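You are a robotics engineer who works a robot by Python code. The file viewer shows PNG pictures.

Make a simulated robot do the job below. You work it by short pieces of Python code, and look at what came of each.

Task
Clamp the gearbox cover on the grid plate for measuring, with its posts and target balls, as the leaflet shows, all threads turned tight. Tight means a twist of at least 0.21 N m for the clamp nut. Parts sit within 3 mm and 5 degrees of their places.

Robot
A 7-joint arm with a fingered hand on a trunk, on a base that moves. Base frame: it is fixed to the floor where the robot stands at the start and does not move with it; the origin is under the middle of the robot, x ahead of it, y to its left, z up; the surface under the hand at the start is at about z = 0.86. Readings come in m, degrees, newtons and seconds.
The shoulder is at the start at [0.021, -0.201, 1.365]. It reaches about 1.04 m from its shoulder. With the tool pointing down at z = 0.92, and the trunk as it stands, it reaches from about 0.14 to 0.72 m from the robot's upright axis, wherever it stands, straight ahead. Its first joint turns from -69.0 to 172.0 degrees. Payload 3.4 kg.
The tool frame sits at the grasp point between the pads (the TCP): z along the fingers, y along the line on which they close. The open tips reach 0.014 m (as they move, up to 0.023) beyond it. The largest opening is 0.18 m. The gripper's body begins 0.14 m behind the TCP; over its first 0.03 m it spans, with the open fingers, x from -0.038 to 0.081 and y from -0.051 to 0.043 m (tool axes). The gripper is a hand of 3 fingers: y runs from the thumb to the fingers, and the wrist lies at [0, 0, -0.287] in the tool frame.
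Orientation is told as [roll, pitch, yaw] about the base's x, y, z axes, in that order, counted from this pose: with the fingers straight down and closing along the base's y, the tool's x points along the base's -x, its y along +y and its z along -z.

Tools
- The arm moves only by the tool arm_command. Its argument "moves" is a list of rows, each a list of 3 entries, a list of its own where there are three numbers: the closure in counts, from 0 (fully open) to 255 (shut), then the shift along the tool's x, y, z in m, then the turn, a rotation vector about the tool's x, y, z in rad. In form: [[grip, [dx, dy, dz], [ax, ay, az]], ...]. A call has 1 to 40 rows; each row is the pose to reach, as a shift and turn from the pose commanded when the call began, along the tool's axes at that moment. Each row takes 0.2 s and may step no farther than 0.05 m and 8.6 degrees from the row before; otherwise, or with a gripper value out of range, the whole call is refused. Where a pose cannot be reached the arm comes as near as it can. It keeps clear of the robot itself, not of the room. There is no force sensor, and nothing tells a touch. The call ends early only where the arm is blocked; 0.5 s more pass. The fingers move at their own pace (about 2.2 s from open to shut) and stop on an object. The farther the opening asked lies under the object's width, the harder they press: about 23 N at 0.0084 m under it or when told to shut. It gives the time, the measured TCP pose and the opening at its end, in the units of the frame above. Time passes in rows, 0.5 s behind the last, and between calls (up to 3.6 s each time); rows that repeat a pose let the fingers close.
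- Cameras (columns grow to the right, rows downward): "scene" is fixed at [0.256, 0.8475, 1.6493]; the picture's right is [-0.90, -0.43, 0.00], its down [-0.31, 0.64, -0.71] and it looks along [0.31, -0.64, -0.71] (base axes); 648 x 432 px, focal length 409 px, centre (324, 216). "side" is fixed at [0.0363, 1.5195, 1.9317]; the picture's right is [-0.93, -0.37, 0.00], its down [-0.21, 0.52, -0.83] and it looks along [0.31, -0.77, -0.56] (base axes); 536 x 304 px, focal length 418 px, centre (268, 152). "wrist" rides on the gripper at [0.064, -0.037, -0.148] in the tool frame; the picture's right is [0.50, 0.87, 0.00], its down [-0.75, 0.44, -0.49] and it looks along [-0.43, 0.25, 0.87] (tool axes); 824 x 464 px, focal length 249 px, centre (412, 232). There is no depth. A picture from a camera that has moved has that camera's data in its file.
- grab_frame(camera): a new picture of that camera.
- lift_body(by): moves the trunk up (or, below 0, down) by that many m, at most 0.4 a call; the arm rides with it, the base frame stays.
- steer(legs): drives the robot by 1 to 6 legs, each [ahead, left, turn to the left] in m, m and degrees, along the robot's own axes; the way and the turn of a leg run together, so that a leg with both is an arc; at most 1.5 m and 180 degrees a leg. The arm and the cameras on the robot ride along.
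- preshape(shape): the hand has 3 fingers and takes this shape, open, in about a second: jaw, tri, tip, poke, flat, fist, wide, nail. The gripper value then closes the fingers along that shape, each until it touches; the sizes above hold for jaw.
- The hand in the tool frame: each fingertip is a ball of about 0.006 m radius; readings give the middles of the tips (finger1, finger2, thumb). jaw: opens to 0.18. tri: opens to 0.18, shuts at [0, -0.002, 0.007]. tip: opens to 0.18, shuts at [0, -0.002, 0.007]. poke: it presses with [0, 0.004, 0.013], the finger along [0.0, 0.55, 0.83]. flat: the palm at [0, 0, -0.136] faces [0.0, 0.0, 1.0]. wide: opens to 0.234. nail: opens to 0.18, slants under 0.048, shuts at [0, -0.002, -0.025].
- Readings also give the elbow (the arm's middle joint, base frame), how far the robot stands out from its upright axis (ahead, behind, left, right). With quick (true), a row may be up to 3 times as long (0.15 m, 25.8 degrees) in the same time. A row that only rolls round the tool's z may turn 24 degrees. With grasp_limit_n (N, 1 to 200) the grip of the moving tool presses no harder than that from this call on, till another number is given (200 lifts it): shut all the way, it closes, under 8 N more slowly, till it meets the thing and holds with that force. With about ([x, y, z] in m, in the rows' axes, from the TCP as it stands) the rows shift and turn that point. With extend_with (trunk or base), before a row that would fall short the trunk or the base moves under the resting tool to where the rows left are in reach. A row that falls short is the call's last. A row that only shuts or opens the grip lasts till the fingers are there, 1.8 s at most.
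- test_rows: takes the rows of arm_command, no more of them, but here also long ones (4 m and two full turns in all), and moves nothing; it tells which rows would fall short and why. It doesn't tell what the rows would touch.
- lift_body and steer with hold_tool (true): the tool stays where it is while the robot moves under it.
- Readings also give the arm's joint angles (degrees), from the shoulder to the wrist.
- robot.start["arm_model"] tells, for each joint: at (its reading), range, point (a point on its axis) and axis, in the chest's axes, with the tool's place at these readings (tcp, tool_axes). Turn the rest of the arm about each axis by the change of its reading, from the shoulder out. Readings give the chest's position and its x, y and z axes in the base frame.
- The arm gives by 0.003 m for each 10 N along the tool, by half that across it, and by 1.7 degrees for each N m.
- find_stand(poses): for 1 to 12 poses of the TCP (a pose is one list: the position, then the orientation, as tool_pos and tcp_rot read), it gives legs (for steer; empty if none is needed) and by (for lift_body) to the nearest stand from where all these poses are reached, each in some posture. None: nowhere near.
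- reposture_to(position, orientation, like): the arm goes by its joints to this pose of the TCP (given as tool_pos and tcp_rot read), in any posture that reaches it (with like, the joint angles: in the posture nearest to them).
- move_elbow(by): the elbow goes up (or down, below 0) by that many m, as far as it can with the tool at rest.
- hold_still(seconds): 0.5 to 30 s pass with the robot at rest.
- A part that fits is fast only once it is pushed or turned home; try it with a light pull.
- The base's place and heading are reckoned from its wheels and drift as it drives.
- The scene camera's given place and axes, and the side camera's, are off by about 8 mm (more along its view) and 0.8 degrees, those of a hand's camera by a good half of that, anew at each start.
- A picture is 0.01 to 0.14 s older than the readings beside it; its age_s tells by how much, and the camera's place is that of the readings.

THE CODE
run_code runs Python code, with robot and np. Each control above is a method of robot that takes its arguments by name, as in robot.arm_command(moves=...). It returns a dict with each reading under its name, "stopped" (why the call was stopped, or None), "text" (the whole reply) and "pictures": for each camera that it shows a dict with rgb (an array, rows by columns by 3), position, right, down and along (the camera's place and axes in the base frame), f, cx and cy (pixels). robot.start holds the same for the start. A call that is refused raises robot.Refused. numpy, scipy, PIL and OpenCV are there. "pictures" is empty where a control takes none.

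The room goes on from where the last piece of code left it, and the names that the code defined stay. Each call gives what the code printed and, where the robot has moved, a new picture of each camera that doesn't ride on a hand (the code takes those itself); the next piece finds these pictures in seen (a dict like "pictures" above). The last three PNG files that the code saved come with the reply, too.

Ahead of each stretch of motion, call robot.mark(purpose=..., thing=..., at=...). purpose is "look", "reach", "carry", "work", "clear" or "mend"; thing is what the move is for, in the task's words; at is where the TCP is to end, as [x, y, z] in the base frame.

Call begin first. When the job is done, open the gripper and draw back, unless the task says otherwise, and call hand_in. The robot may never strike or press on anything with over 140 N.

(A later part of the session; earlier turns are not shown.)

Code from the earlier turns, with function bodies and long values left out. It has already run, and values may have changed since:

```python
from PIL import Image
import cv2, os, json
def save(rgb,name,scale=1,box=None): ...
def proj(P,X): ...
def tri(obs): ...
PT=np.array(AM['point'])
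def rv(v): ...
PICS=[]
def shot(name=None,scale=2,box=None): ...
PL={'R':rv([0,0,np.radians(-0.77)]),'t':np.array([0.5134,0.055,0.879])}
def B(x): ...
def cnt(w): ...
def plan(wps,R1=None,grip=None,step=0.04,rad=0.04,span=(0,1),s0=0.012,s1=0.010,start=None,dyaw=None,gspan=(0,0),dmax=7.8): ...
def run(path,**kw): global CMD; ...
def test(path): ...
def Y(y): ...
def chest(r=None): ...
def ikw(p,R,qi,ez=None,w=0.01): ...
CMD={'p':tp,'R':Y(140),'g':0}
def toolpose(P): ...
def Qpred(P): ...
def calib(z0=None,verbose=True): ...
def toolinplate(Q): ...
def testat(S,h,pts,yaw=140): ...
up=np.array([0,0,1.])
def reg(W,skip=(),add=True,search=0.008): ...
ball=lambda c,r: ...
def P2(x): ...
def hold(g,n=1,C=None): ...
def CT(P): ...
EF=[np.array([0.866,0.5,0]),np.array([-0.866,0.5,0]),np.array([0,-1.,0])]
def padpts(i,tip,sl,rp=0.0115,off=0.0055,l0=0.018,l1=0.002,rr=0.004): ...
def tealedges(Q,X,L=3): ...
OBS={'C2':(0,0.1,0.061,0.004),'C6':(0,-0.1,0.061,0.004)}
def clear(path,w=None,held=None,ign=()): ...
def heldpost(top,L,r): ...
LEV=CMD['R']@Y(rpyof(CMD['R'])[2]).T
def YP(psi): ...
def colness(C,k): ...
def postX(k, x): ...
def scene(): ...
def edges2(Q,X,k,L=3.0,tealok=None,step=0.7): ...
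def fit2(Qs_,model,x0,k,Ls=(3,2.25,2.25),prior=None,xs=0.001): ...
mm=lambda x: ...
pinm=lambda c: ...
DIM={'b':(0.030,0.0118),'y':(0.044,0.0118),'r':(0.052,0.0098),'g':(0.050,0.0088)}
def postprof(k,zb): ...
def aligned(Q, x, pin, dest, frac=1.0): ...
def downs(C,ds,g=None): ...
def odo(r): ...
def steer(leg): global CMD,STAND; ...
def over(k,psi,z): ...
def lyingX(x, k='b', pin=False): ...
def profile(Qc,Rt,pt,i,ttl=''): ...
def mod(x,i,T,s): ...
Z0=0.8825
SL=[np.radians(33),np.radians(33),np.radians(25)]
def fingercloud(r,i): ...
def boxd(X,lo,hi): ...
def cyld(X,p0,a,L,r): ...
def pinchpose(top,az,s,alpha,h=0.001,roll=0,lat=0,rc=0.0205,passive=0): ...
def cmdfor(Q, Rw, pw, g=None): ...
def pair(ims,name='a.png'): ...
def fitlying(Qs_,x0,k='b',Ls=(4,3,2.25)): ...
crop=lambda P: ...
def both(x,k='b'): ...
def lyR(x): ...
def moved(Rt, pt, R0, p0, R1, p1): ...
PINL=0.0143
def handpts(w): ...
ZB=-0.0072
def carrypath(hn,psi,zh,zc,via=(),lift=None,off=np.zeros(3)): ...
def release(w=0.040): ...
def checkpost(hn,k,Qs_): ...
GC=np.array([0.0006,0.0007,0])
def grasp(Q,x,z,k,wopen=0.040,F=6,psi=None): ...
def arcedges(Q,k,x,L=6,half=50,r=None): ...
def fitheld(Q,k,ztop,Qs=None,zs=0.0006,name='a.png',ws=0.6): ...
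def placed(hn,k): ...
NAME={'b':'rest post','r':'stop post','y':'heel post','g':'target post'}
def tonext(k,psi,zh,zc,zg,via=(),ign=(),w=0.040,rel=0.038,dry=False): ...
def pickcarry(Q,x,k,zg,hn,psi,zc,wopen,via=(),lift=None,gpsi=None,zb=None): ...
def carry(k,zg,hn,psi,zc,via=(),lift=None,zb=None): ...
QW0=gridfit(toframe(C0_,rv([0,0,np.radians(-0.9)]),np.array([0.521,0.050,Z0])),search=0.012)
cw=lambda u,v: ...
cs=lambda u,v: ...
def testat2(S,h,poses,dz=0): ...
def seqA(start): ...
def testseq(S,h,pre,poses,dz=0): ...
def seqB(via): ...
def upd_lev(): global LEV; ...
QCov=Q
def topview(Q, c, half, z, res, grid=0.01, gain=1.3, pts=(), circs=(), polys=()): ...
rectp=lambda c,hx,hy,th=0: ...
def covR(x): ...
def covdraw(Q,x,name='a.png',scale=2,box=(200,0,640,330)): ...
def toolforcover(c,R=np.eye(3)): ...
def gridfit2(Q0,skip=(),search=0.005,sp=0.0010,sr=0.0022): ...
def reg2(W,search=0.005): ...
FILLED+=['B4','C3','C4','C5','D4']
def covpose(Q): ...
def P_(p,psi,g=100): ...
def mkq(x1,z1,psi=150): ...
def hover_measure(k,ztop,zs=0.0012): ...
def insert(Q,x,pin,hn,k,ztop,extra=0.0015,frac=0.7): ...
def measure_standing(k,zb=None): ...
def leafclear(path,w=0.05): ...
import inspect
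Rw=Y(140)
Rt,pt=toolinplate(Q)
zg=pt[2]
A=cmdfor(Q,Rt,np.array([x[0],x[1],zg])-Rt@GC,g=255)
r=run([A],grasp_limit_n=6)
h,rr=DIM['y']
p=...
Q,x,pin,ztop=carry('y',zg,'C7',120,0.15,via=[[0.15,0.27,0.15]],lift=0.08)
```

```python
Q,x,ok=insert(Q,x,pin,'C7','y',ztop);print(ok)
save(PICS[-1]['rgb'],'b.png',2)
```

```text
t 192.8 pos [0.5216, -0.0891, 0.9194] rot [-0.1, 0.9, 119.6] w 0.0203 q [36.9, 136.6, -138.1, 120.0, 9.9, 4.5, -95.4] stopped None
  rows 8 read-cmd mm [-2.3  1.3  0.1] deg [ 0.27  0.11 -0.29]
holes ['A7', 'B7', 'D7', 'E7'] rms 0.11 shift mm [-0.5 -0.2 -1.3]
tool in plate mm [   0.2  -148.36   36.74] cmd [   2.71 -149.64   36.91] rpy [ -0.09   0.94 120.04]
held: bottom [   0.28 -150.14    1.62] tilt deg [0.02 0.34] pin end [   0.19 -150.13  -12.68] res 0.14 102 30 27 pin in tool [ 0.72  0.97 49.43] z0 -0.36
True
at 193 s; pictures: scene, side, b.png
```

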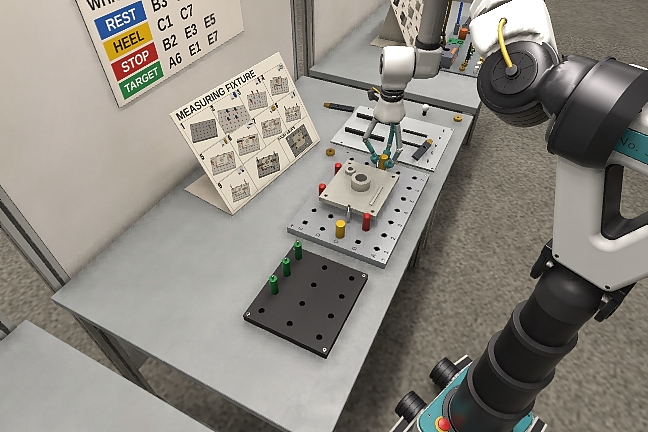

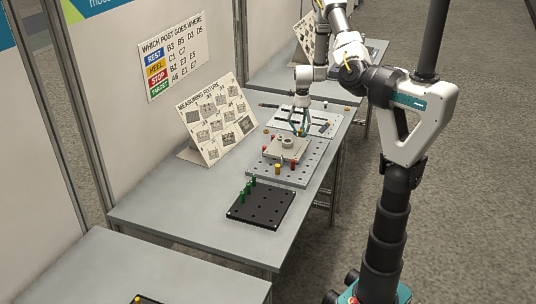

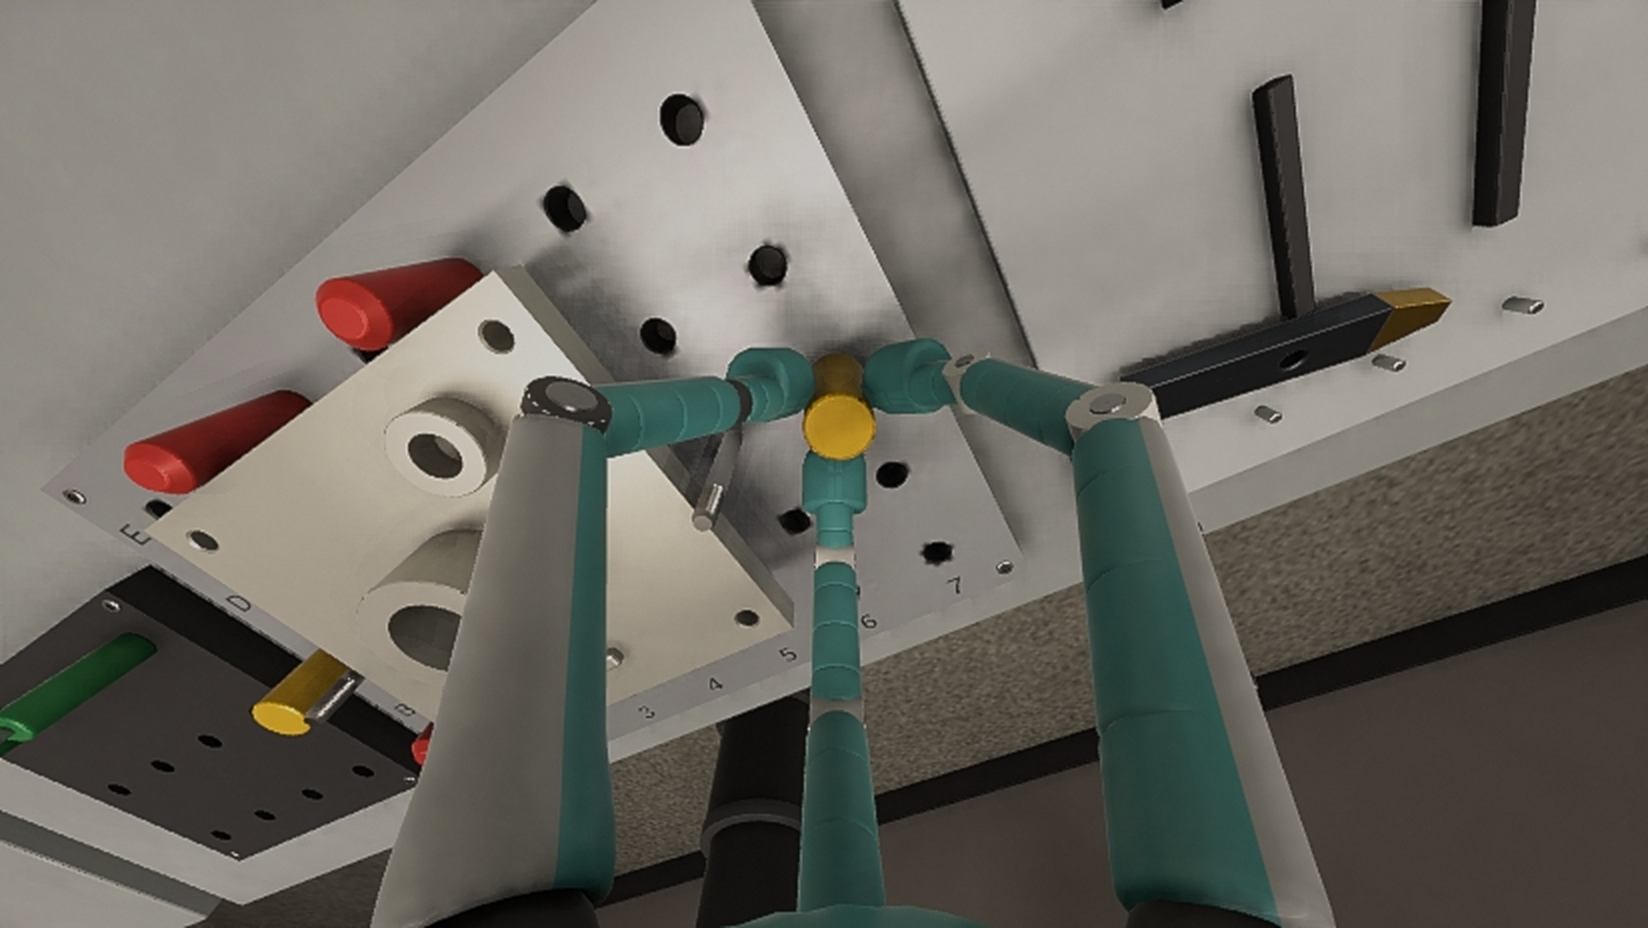

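```python
Qa=Q; Wa=PICS[-1]
Wb=PICS[-2];FILLED.append('C7');Qb=reg2(Wb);FILLED.remove('C7')
def crop(Q,c,half,scale,gain=1.6):
    u,v=proj(Q,np.array(c,float));b=(int(u-half[0]),int(v-half[1]),int(u+half[0]),int(v+half[1]))
    im=Image.fromarray(np.clip(255*(Q['rgb']/255.)**(1/gain),0,255).astype(np.uint8)).crop(b).resize((int((b[2]-b[0])*scale),int((b[3]-b[1])*scale)),Image.BICUBIC)
    return np.array(im),b
im,b=crop(Qa,[-0.083,-0.305,0],(100,55),8);print(b);save(im,'a.png')
im,b=crop(Qb,[-0.083,-0.305,0],(100,55),8);print(b);save(im,'b.png')
im,b=crop(QCov,[-0.083,-0.305,0],(100,70),8);print(b);save(im,'c.png')
print(QCov['position'],Qa['position'],Qb['position'],QW0['position'])
```

```text
holes ['A7', 'D7', 'E7'] rms 0.07 shift mm [-0.9 -0.6 -1.2]
tool in plate mm [  -2.19 -148.13   58.48] cmd [   2.71 -149.64   36.91] rpy [ -0.09  -0.04 120.11]
(540, 129, 740, 239)
(522, 118, 722, 228)
(384, 240, 584, 380)
[ 0.1733 -0.392   0.2352] [ 0.0602 -0.1794  0.191 ] [ 0.0592 -0.1814  0.2117] [-0.1522 -0.5462  0.3574]
at 193 s; pictures: a.png, b.png, c.png
```

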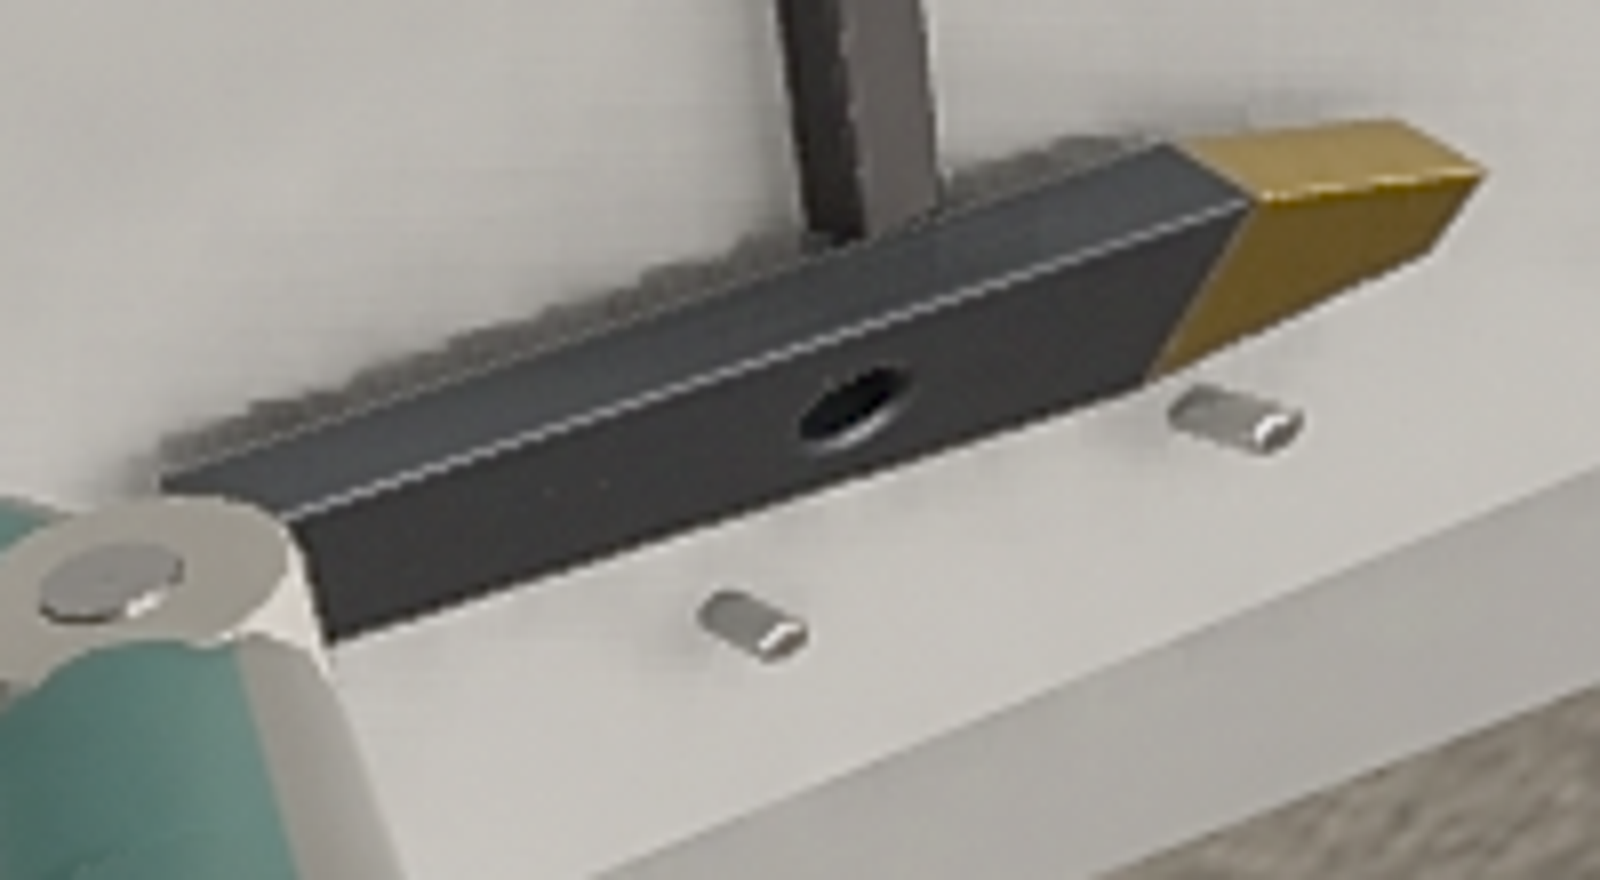

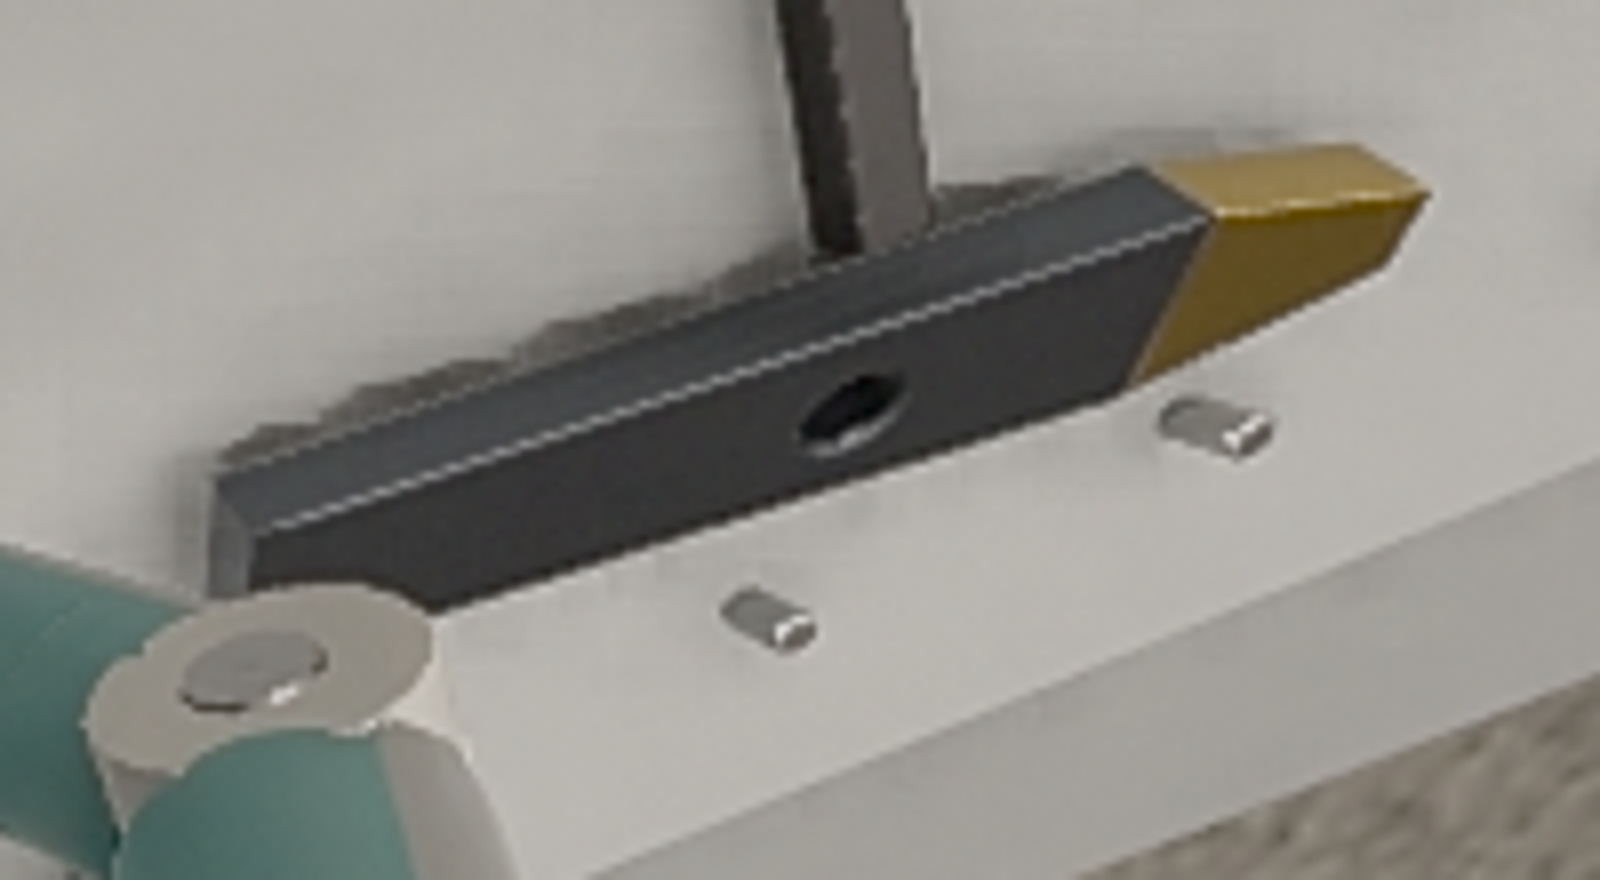

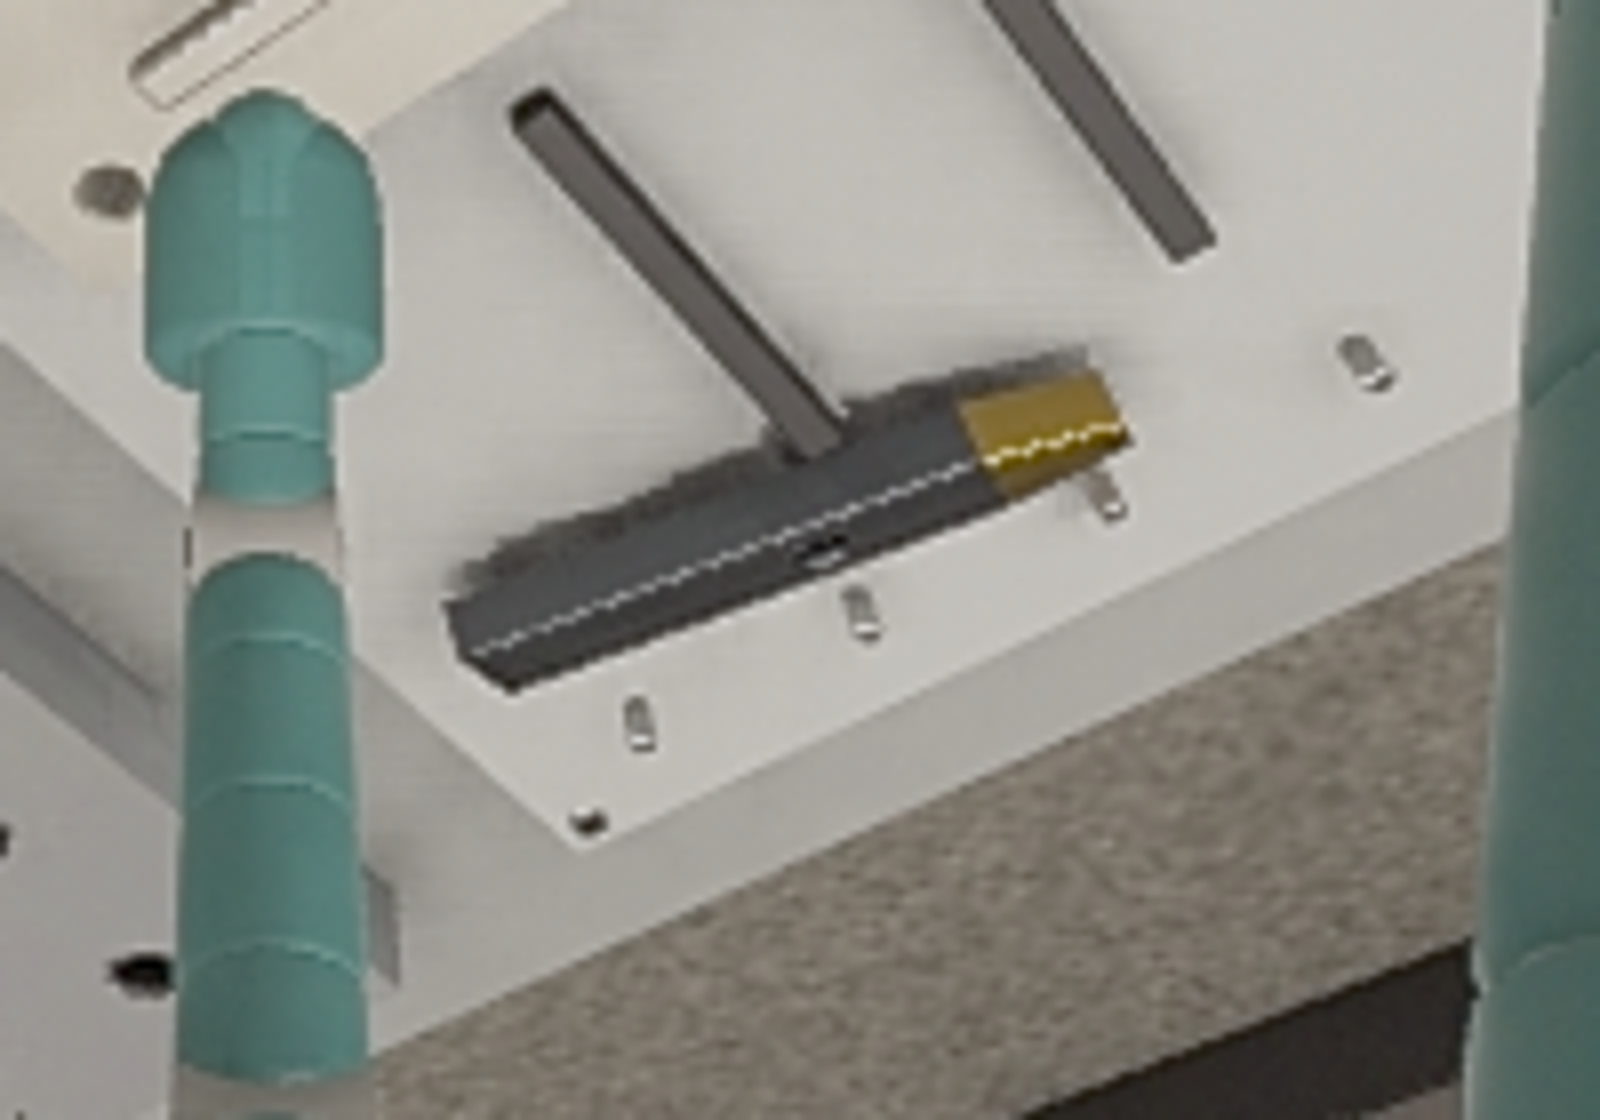

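```python
a_=lambda X,Yy:(Qa,540+X/8,129+Yy/8)
b_=lambda X,Yy:(Qb,522+X/8,118+Yy/8)
c_=lambda X,Yy:(QCov,384+X/8,240+Yy/8)
pts={'hole':[a_(857,407),b_(852,413),c_(823,552)],
'joint top near':[a_(1258,203),b_(1218,215),c_(985,463)],
'joint bot near':[a_(1170,138),b_(1146,163),c_(958,402)],
'joint top far':[a_(1150,382),b_(1126,392),c_(1012,498)],
'nose top near':[a_(1487,173),b_(1430,193),c_(1122,425)],
'nose bot near':[a_(1403,118),b_(1355,143),c_(1096,368)],
'nose top far':[a_(1428,255),b_(1382,272),c_(1133,443)],
'tail top near':[b_(255,535),c_(462,658)],
'tail bot near':[a_(160,478),b_(215,478),c_(444,602)],
'tail top far':[c_(512,693),a_(272,665)],
'pin a top':[a_(785,640),b_(797,632),c_(866,630)],
'pin b top':[a_(1278,433),b_(1250,438),c_(1113,510)],
'rail end':[a_(860,240),b_(862,255),c_(818,440)]}
SP={}
for k,o in pts.items():
    X,e=tri(o);SP[k]=X;print(k,np.round(X*1000,1),e)
d=lambda a,b:np.linalg.norm(SP[a]-SP[b])*1000
print('thick',d('joint top near','joint bot near'),d('nose top near','nose bot near'),d('tail top near','tail bot near'),'width',d('joint top near','joint top far'),d('nose top near','nose top far'),'len',d('tail top near','joint top near'),d('joint top near','nose top near'))
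```

```text
hole [ -81.8 -309.7   -0. ] [array([0.2, 0.1]), array([0.2, 0.1]), array([-0.2, -0.2])]
joint top near [ -76.  -340.9    4. ] [array([ 0.6, -0.3]), array([0.1, 0.6]), array([-0.3, -0.3])]
joint bot near [ -72.2 -341.9   -5.4] [array([0.4, 0.1]), array([-0.2,  0.1]), array([-0.1, -0.1])]
joint top far [ -97.1 -338.6   -5.4] [array([-0.4, -0.1]), array([ 0. , -0.1]), array([0.2, 0.2])]
nose top near [ -85.2 -360.9    1.6] [array([ 0.2, -0.1]), array([0. , 0.2]), array([-0.1, -0.1])]
nose bot near [ -81.9 -362.1   -7.3] [array([-0.4, -0.2]), array([0.2, 0.1]), array([0.1, 0.1])]
nose top far [ -94.4 -360.    -2.4] [array([0.1, 0. ]), array([0. , 0.1]), array([-0.1, -0.1])]
tail top near [ -62.3 -250.6    3.2] [array([0.2, 0.2]), array([-0.1, -0.1])]
tail bot near [ -58.3 -251.    -5.6] [array([ 0.3, -0.1]), array([-0.3,  0.1]), array([0., 0.])]
tail top far [ -77.3 -251.9    3. ] [array([0.7, 0.9]), array([-1.4, -1.3])]
pin a top [-109.4 -304.    -5.4] [array([ 0.1, -0.2]), array([-0.2,  0.1]), array([0.1, 0.1])]
pin b top [-110.  -350.2   -5.8] [array([ 0. , -0.1]), array([0. , 0.2]), array([-0., -0.])]
rail end [ -70.7 -318.8  -10.3] [array([ 0.1, -0.3]), array([-0.2,  0.2]), array([0.1, 0.1])]
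thick 10.214648392709654 9.600714745436019 9.640974188545867 width 23.17948766126311 10.015926300400851 len 91.33580128056768 22.175775959808366
at 193 s; pictures: none, as the robot has not moved
```

```python
print(np.degrees(SL),EF)
pre=[([0,-0.15,0.13],120)]
Z=0.10
def lowhigh(p,psi,z): return [([p[0],p[1],Z+0.03],psi),([p[0],p[1],z],psi),([p[0],p[1],Z+0.03],psi)]
seqs={'straps':lowhigh((-0.08,-0.295),90,0.003)+lowhigh((0,0.115),90,0.06)+[([0.05,-0.3,0.13],90)]+lowhigh((0.268,-0.432),0,-0.006)+lowhigh((0,-0.115),90,0.06),
'nuts':lowhigh((0.18,-0.168),90,-0.006)+lowhigh((0,0.1),90,0.07)+lowhigh((-0.1345,-0.5444),90,-0.006)+lowhigh((0,-0.1),90,0.07),
'greens':lowhigh((0.06,0.257),120,0.035)+lowhigh((-0.1,-0.1),120,0.035)+lowhigh((0.06,0.367),120,0.035)+lowhigh((0.1,0.15),120,0.035),
'balls':lowhigh((0.1055,-0.568),90,0.01)+lowhigh((0.1,0.15),90,0.07)+lowhigh((-0.018,-0.53),90,0.01)+lowhigh((-0.1,-0.1),90,0.07)}
for S,h in [((0.22,-0.05),85),((0.2,-0.02),80),((0.2,-0.08),90),((0.22,0.0),75),((0.2,-0.05),67)]:
    print(S,h)
    for k,s in seqs.items():
        try: print('   ',k,testseq(S,h,pre,s))
        except Exception as e: print('   ',k,'ERR',str(e)[:150])
```

```text
[33. 33. 25.] [array([0.866, 0.5  , 0.   ]), array([-0.866,  0.5  ,  0.   ]), array([ 0., -1.,  0.])]
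(0.22, -0.05) 85
    straps  row 2, 3, 4, 5 (row 2: joint 2, 4 at its end (1 is at the shoulder); short by 0.071 m and 21.0 degrees; another 
    nuts  row 8, 9, 10, 11 (row 8: joint 2, 4 at its end (1 is at the shoulder); short by 0.385 m and 0.0 degrees; another
    greens  row 5, 7 (row 5: joint 4 at its end (1 is at the shoulder); short by 0.034 m and 0.0 degrees; another posture of
    balls  row 11, 12, 13 (row 11: joint 4 at its end (1 is at the shoulder); short by 0.263 m and 0.0 degrees; the last po
(0.2, -0.02) 80
    straps  row 2, 3, 4, 5, 6, 7, 8 (row 2: joint 2, 4 at its end (1 is at the shoulder); short by 0.031 m and 11.0 degrees;
    nuts  row 8, 9, 10, 11 (row 8: joint 2 at its end (1 is at the shoulder); short by 0.388 m and 0.0 degrees; another po
    greens ok
    balls  row 8, 9, 10, 11, 12, 13 (row 8: joint 2, 3 at its end (1 is at the shoulder); short by 0.104 m and 0.0 degrees;
(0.2, -0.08) 90
    straps  row 2, 3, 4, 5 (row 2: joint 2, 4 at its end (1 is at the shoulder); short by 0.071 m and 25.0 degrees; another 
    nuts  row 8, 9, 10, 11 (row 8: joint 2, 4 at its end (1 is at the shoulder); short by 0.377 m and 0.0 degrees; another
    greens ok
    balls  row 11, 12, 13 (row 11: joint 4 at its end (1 is at the shoulder); short by 0.268 m and 0.0 degrees; another pos
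(0.22, 0.0) 75
    straps  row 2, 3, 4, 5, 6, 7, 8, 12, 14 (row 2: joint 2, 4 at its end (1 is at the shoulder); short by 0.033 m and 11.0 
    nuts  row 8, 9, 10, 11 (row 8: joint 2, 4 at its end (1 is at the shoulder); short by 0.389 m and 0.0 degrees; another
    greens  row 5, 7 (row 5: joint 4 at its end (1 is at the shoulder); short by 0.037 m and 0.0 degrees; another posture of
    balls  row 8, 9, 10, 11, 12, 13 (row 8: joint 2, 3 at its end (1 is at the shoulder); short by 0.088 m and 0.0 degrees;
(0.2, -0.05) 67
    straps  row 2, 4 (row 2: joint 2, 4 at its end (1 is at the shoulder); short by 0.046 m and 11.0 degrees; another postur
    nuts  row 8, 9, 11 (row 8: joint 2 at its end (1 is at the shoulder); short by 0.291 m and 0.0 degrees; another postur
    greens  row 9 (row 9: joint 1, 2 at its end (1 is at the shoulder); short by 0.029 m and 0.0 degrees; another posture of
    balls  row 11 (row 11: joint 2, 4 at its end (1 is at the shoulder); short by 0.219 m and 1.0 degrees; another posture
at 193 s; pictures: scene, side
```

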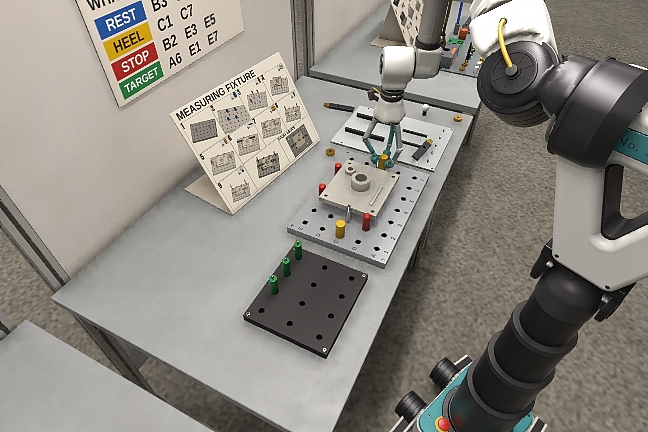

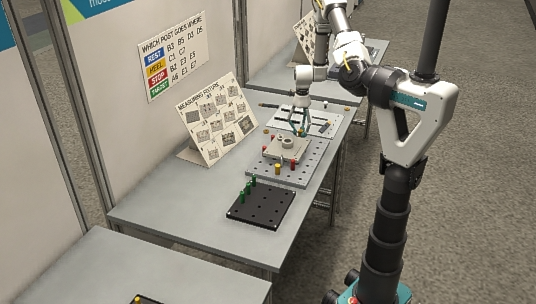

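```python
import re
Rb,tb=chest();Sn=Rb@PT[1]+tb;hn=np.degrees(np.arctan2(Rb[1,0],Rb[0,0]));print(Sn,hn)
def pol(d,az,z,psi=None):
    a=np.radians(hn+az);return {'p':np.array([Sn[0]+d*np.cos(a),Sn[1]+d*np.sin(a),Z0+z]),'R':Y(psi if psi is not None else 120+(az+113)*0.7),'g':100}
def firstfail(path):
    t=test(path).split('\n')[0]
    if t.startswith('every'): return None,''
    m=re.search(r'row ([\d, ]+) \(row \d+: ([^;]*);',t);return [int(a) for a in m.group(1).replace(' ','').split(',')],m.group(2)[:22]
for z in (0.0,0.13):
  for d in (0.28,0.32,0.36,0.40,0.45,0.5,0.55,0.6,0.65,0.7,0.74):
    out=[]
    for azs in (list(range(-110,-171,-10)),list(range(-110,1,10))):
        path=[pol(0.42,-113,0.13),pol(d,-110,z)]+[pol(d,a,z) for a in azs]
        f,why=firstfail(path);out.append((None if f is None else [azs[i-3] if i>=3 else 'start' for i in f][:3],why))
    print(z,d,out)
```

```text
[0.2291 0.2199 1.3634] 66.83977870150416
0.0 0.28 [(None, ''), (None, '')]
0.0 0.32 [([-130, -140, -150], 'joint 2, 3 at its end '), (None, '')]
0.0 0.36 [([-130, -140, -150], 'joint 2, 3 at its end '), (None, '')]
0.0 0.4 [([-130, -140, -150], 'joint 2, 3 at its end '), (None, '')]
0.0 0.45 [([-130, -140, -150], 'joint 2, 3, 7 at its e'), ([0], 'joint 1, 2 at its end ')]
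0.0 0.5 [(None, ''), ([-10, 0], 'joint 1, 2 at its end ')]
0.0 0.55 [(None, ''), ([-10, 0], 'joint 1, 2 at its end ')]
0.0 0.6 [(None, ''), (None, '')]
0.0 0.65 [(None, ''), (None, '')]
0.0 0.7 [(None, ''), (None, '')]
0.0 0.74 [(['start', -110, -120], 'the arm is stretched'), (['start', -110, -100], 'the arm is stretched')]
0.13 0.28 [(['start', -110, -120], 'joint 2, 4 at its end '), (['start', -110, -100], 'joint 2, 4 at its end ')]
0.13 0.32 [(['start', -110, -120], 'joint 2, 4 at its end '), (['start', -110, -100], 'joint 2, 4 at its end ')]
0.13 0.36 [(None, ''), (None, '')]
0.13 0.4 [(None, ''), (None, '')]
0.13 0.45 [(None, ''), (None, '')]
0.13 0.5 [(None, ''), (None, '')]
0.13 0.55 [(None, ''), (None, '')]
0.13 0.6 [(None, ''), ([0], 'joint 1, 2 at its end ')]
0.13 0.65 [(None, ''), ([-10, 0], 'joint 1, 2 at its end ')]
0.13 0.7 [(None, ''), (None, '')]
0.13 0.74 [([-150, -160, -170], 'joint 1, 3 at its end '), (None, '')]
at 193 s; pictures: scene, side
```

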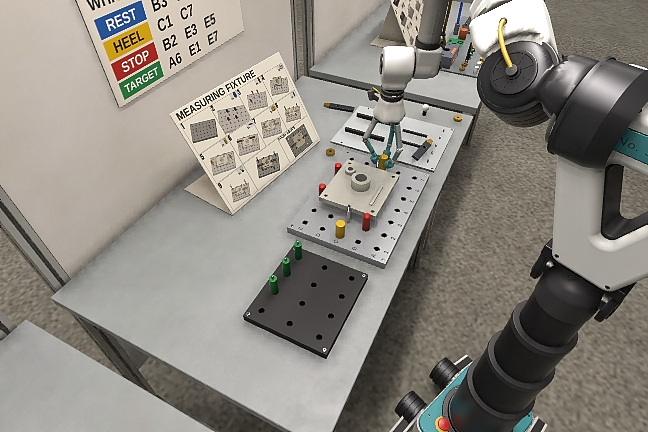

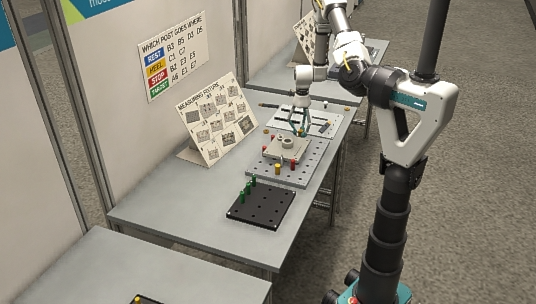

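```python
ds=[0.40,0.36,0.33,0.30,0.27,0.24,0.21]
for z in (0.07,0.12):
  for az in (-30,-45,-60,-75,-90,-105):
    path=[pol(0.44,-113,0.12)]+[pol(0.46,a,0.12) for a in np.linspace(-110,az,4)]+[pol(d,az,z) for d in ds]
    f,why=firstfail(path);print(z,az,None if f is None else [ds[i-6] if i>=6 else 'start' for i in f][:2],why)
def PP(p,psi,R=np.eye(3)): return {'p':B(p),'R':PL['R']@R@Y(psi),'g':100}
for psi in (81,-99):
  for dest,dp in (((0,0.115),9),((0,-0.115),189),((0,-0.115),-171)):
    path=[PP([0,-0.15,0.1],120),PP([-0.04,-0.22,0.1],(120+psi)/2),PP([-0.08,-0.295,0.08],psi),PP([-0.08,-0.295,0.0],psi),PP([-0.08,-0.295,0.1],psi),PP([-0.04,-0.2,0.11],psi+dp/2),PP([*dest,0.11],psi+dp),PP([*dest,0.06],psi+dp)]
    print(psi,dest,dp,firstfail(path))
```

```text
0.07 -30 None 
0.07 -45 [0.21] joint 2, 4 at its end 
0.07 -60 None 
0.07 -75 None 
0.07 -90 None 
0.07 -105 None 
0.12 -30 [0.21] joint 4 at its end (1 
0.12 -45 [0.21] joint 4 at its end (1 
0.12 -60 [0.21] joint 2, 4 at its end 
0.12 -75 [0.21] joint 2, 4 at its end 
0.12 -90 [0.21] joint 4 at its end (1 
0.12 -105 [0.21] joint 4 at its end (1 
81 (0, 0.115) 9 ([7], 'joint 4, 5 at its end ')
81 (0, -0.115) 189 ([7], 'joint 2, 7 at its end ')
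81 (0, -0.115) -171 ([7], 'joint 2, 7 at its end ')
-99 (0, 0.115) 9 ([3, 4, 5, 6, 7], 'joint 3, 7 at its end ')
-99 (0, -0.115) 189 ([3, 4, 5, 6], 'joint 3, 7 at its end ')
-99 (0, -0.115) -171 ([3, 4, 5, 6], 'joint 3, 7 at its end ')
at 193 s; pictures: scene, side
```

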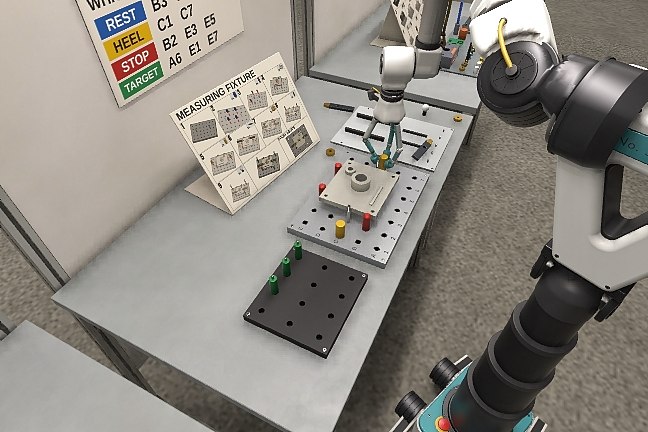

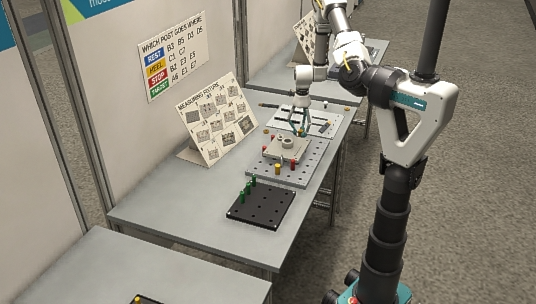

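```python
def tseq(S,h,pre,poses,dz=0):
    Rb,tb=chest();S_now=Rb@PT[1]+tb;hn=np.degrees(np.arctan2(Rb[1,0],Rb[0,0]));Qz=rv([0,0,np.radians(hn-h)])
    path=list(pre)+[{'p':Qz@(q['p']+dz*up-[S[0],S[1],0])+[S_now[0],S_now[1],0],'R':Qz@q['R'],'g':100} for q in poses]
    f,why=firstfail(path)
    return 'ok' if f is None else ([i-len(pre) for i in f][:4],why)
Ry=lambda d:rv([0,np.radians(d),0])
pre=[PP([0,-0.15,0.12],120)]
s1=[PP([-0.075,-0.28,0.07],141),PP([-0.075,-0.28,0.0],141),PP([-0.075,-0.28,0.09],141),PP([-0.05,-0.1,0.12],145,Ry(10)),PP([0,0.13,0.11],150,Ry(23)),PP([0,0.13,0.06],150,Ry(23)),PP([0,0.13,0.12],150,Ry(15))]
s2=[PP([0.05,-0.2,0.13],70),PP([0.26,-0.43,0.06],0),PP([0.26,-0.43,-0.006],0),PP([0.26,-0.43,0.06],0),PP([0,-0.13,0.1],90),PP([0,-0.13,0.06],90),PP([0,-0.13,0.1],90)]
n2=[PP([0.18,-0.168,0.08],150),PP([0.18,-0.168,-0.004],150),PP([0.18,-0.168,0.1],150),PP([0,0.1,0.12],240),PP([0,0.1,0.075],240),PP([0,0.1,0.075],120),PP([0,0.1,0.075],0),PP([0,0.1,0.12],0)]
n1=[PP([-0.1345,-0.5444,0.06],90),PP([-0.1345,-0.5444,-0.004],90),PP([-0.1345,-0.5444,0.06],90),PP([0,-0.1,0.11],200),PP([0,-0.1,0.075],200),PP([0,-0.1,0.075],100),PP([0,-0.1,0.075],0)]
for S in [(0.16,-0.09),(0.15,-0.13),(0.18,-0.05),(0.14,-0.17)]:
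  for h in (40,50,60):
    print(S,h,tseq(S,h,pre,s1+s2),tseq(S,h,pre,s2[-1:]+n2),tseq(S,h,pre,n2[-1:]+n1))
print([k for k in robot.start.keys()])
```

```text
(0.16, -0.09) 40 ([10], 'joint 1 at its end (1 ') ok ok
(0.16, -0.09) 50 ok ok ok
(0.16, -0.09) 60 ok ok ok
(0.15, -0.13) 40 ([6, 10], 'joint 1, 2 at its end ') ok ([1], 'joint 2, 4 at its end ')
(0.15, -0.13) 50 ok ok ok
(0.15, -0.13) 60 ok ok ok
(0.18, -0.05) 40 ([10], 'joint 1 at its end (1 ') ok ([1], 'joint 2, 4 at its end ')
(0.18, -0.05) 50 ok ok ok
(0.18, -0.05) 60 ok ok ([3], 'joint 2, 3 at its end ')
(0.14, -0.17) 40 ([5, 6, 7, 10], 'joint 1, 2 at its end ') ([1, 2, 3, 4], 'joint 2, 4 at its end ') ok
(0.14, -0.17) 50 ([6], 'joint 1, 2 at its end ') ok ok
(0.14, -0.17) 60 ok ok ok
['stopped', 'text', 'time', 'tool_pos', 'tcp_rot', 'grip_width', 'shape', 'fingertips', 'joint angles', 'elbow', 'trunk travel left (down, up)', 'robot x, y, heading', 'stands out', 'chest position', 'chest axes', 'pictures', 'arm_model']
at 193 s; pictures: scene, side
```

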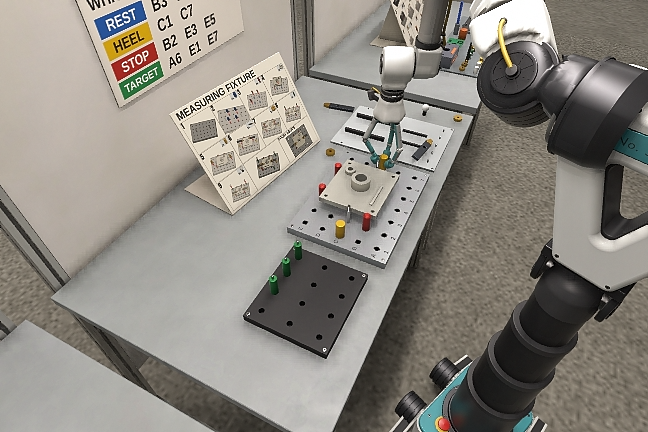

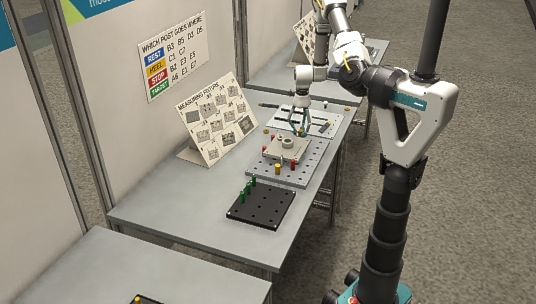

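```python
def pk(p,z,psi,zh=0.11): return [PP([*p,zh],psi),PP([*p,z],psi),PP([*p,zh],psi)]
gs=[PP([0,-0.1,0.12],60),PP([0,0.1,0.13],120)]+pk((0.06,0.257),0.035,140)+[PP([-0.05,0.05,0.13],130)]+pk((-0.1,-0.1),0.035,120)+[PP([-0.05,0.05,0.13],130)]+pk((0.06,0.367),0.035,140)+pk((0.1,0.15),0.035,140)
bs=[PP([0.1,-0.15,0.12],120)]+pk((0.1055,-0.568),0.01,90,0.07)+[PP([0.1,-0.2,0.11],100)]+pk((0.1,0.15),0.07,120)+[PP([0.05,-0.2,0.11],100)]+pk((-0.018,-0.53),0.01,90,0.07)+[PP([-0.06,-0.3,0.11],100)]+pk((-0.1,-0.1),0.07,100)
for S in [(0.16,-0.09),(0.155,-0.07),(0.15,-0.10),(0.17,-0.06)]:
  for h in (60,66,72):
    print(S,h,tseq(S,h,pre,s1+s2),tseq(S,h,pre,s2[-1:]+n2),tseq(S,h,pre,n2[-1:]+n1),tseq(S,h,pre,gs),tseq(S,h,pre,bs))
```

```text
(0.16, -0.09) 60 ok ok ok ([11, 12, 13, 14], 'joint 1, 2 at its end ') ok
(0.16, -0.09) 66 ok ok ([2, 3, 4], 'joint 2, 3 at its end ') ([11, 12, 13], 'joint 1, 2 at its end ') ok
(0.16, -0.09) 72 ok ok ([2, 5, 6, 7], 'joint 2, 3 at its end ') ([12, 13], 'joint 1, 2 at its end ') ok
(0.155, -0.07) 60 ok ok ([1], 'joint 2, 4 at its end ') ([11, 12, 13], 'joint 1, 2 at its end ') ok
(0.155, -0.07) 66 ok ok ([2, 3, 4], 'joint 2, 3 at its end ') ([11, 12, 13], 'joint 1, 2 at its end ') ok
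(0.155, -0.07) 72 ok ok ([2, 3, 4, 5], 'joint 2, 3 at its end ') ([12, 13], 'joint 1, 2 at its end ') ok
(0.15, -0.1) 60 ok ok ok ([4, 11, 12, 13], 'joint 1, 2 at its end ') ok
(0.15, -0.1) 66 ok ok ([3], 'joint 2, 3 at its end ') ([11, 12, 13], 'joint 1, 2 at its end ') ok
(0.15, -0.1) 72 ok ok ([2, 3, 4, 5], 'joint 2, 3 at its end ') ([11, 12, 13], 'joint 1, 2 at its end ') ok
(0.17, -0.06) 60 ok ok ok ([11, 12, 13], 'joint 1, 2 at its end ') ok
(0.17, -0.06) 66 ok ok ([2, 3, 4, 5], 'joint 2, 3 at its end ') ([12, 13], 'joint 1, 2 at its end ') ok
(0.17, -0.06) 72 ok ok ([5, 6, 7], 'joint 1, 7 at its end ') ([12], 'joint 1, 2 at its end ') ok
at 193 s; pictures: scene, side
```

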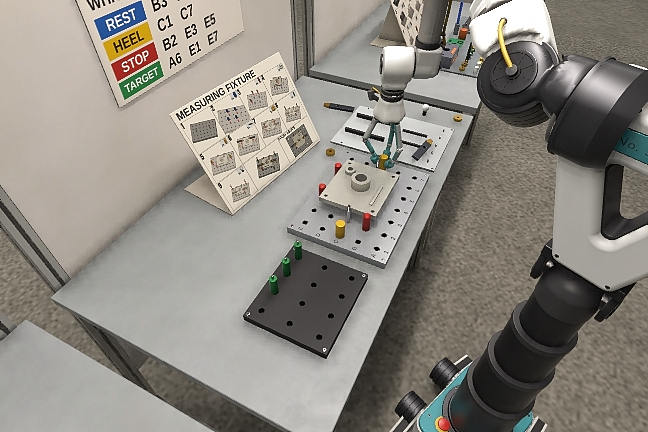

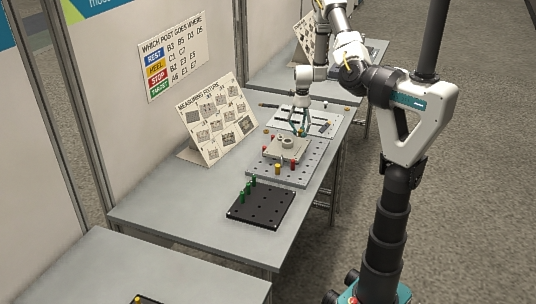

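```python
placed('C7','y')
p=release(0.038);c=P2(CMD['p'])
q=plan([B([c[0],c[1],0.125])],LEV@YP(125),cnt(0.040),span=(0.3,1),s0=0.008,s1=0.015,step=0.045,gspan=(0.3,0.6),start=p[-1])
print(clear(p+q,0.042,ign=['C7']),test(p+q).split('\n')[0])
print(tseq((0.16,-0.09),57,[q[-1]],[PP([0,-0.15,0.125],125)]+s1+s2))
r=run(p+q)
W=shot();Q=reg2(W);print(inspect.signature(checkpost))
```

```text
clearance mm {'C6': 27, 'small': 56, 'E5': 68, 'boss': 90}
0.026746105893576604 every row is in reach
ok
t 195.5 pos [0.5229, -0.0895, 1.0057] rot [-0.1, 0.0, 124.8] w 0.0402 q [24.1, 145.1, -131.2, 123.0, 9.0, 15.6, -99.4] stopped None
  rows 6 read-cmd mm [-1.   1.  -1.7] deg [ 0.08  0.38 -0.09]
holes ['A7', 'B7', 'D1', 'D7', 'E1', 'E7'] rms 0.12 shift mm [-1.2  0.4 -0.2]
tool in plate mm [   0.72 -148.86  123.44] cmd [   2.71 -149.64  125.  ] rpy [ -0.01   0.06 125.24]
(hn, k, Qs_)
at 195 s; pictures: scene, side
```

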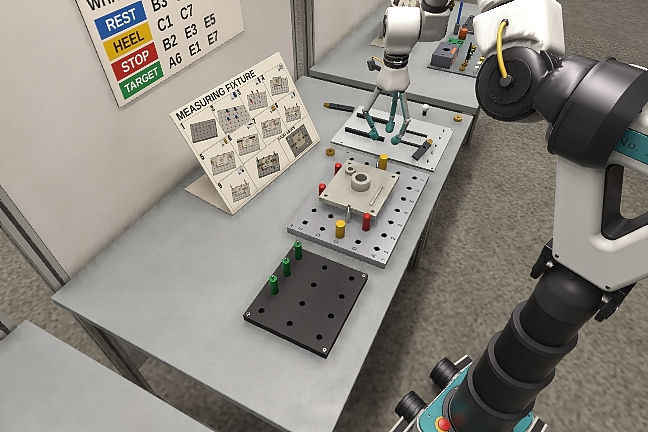

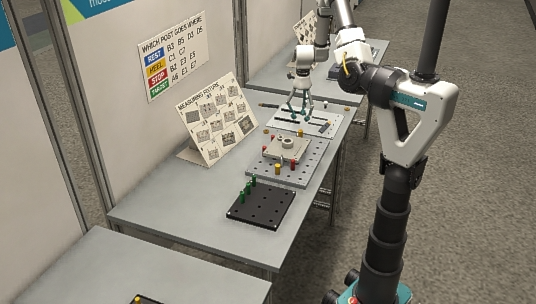

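```python
QC7=Q
print(checkpost('C7','y',[Q,scene()]))
save(W['rgb'],'a.png',2)
ims=[]
for Qq in (Qa,Qb,QC7):
    im,b=crop(Qq,[0,-0.1,0.05],(25,32),10,1.3);print(b)
    for z in (0.044,0.054,0.060,0.066):
        u,v=(proj(Qq,np.array([0,-0.1,z]))-b[:2])*10;cv2.drawMarker(im,(int(u),int(v)),(255,0,0),cv2.MARKER_CROSS,14,1)
    ims.append(im)
pair(ims,'b.png')
```

```text
C7 off mm [0.1 0.  0.2] tilt [-0.4 -0.8] 0.175 [137, 60]
[ 0.0001 -0.15    0.0002 -0.0069 -0.0135]
(329, 219, 379, 283)
(334, 200, 384, 264)
(345, 166, 395, 230)
at 195 s; pictures: a.png, b.png
```

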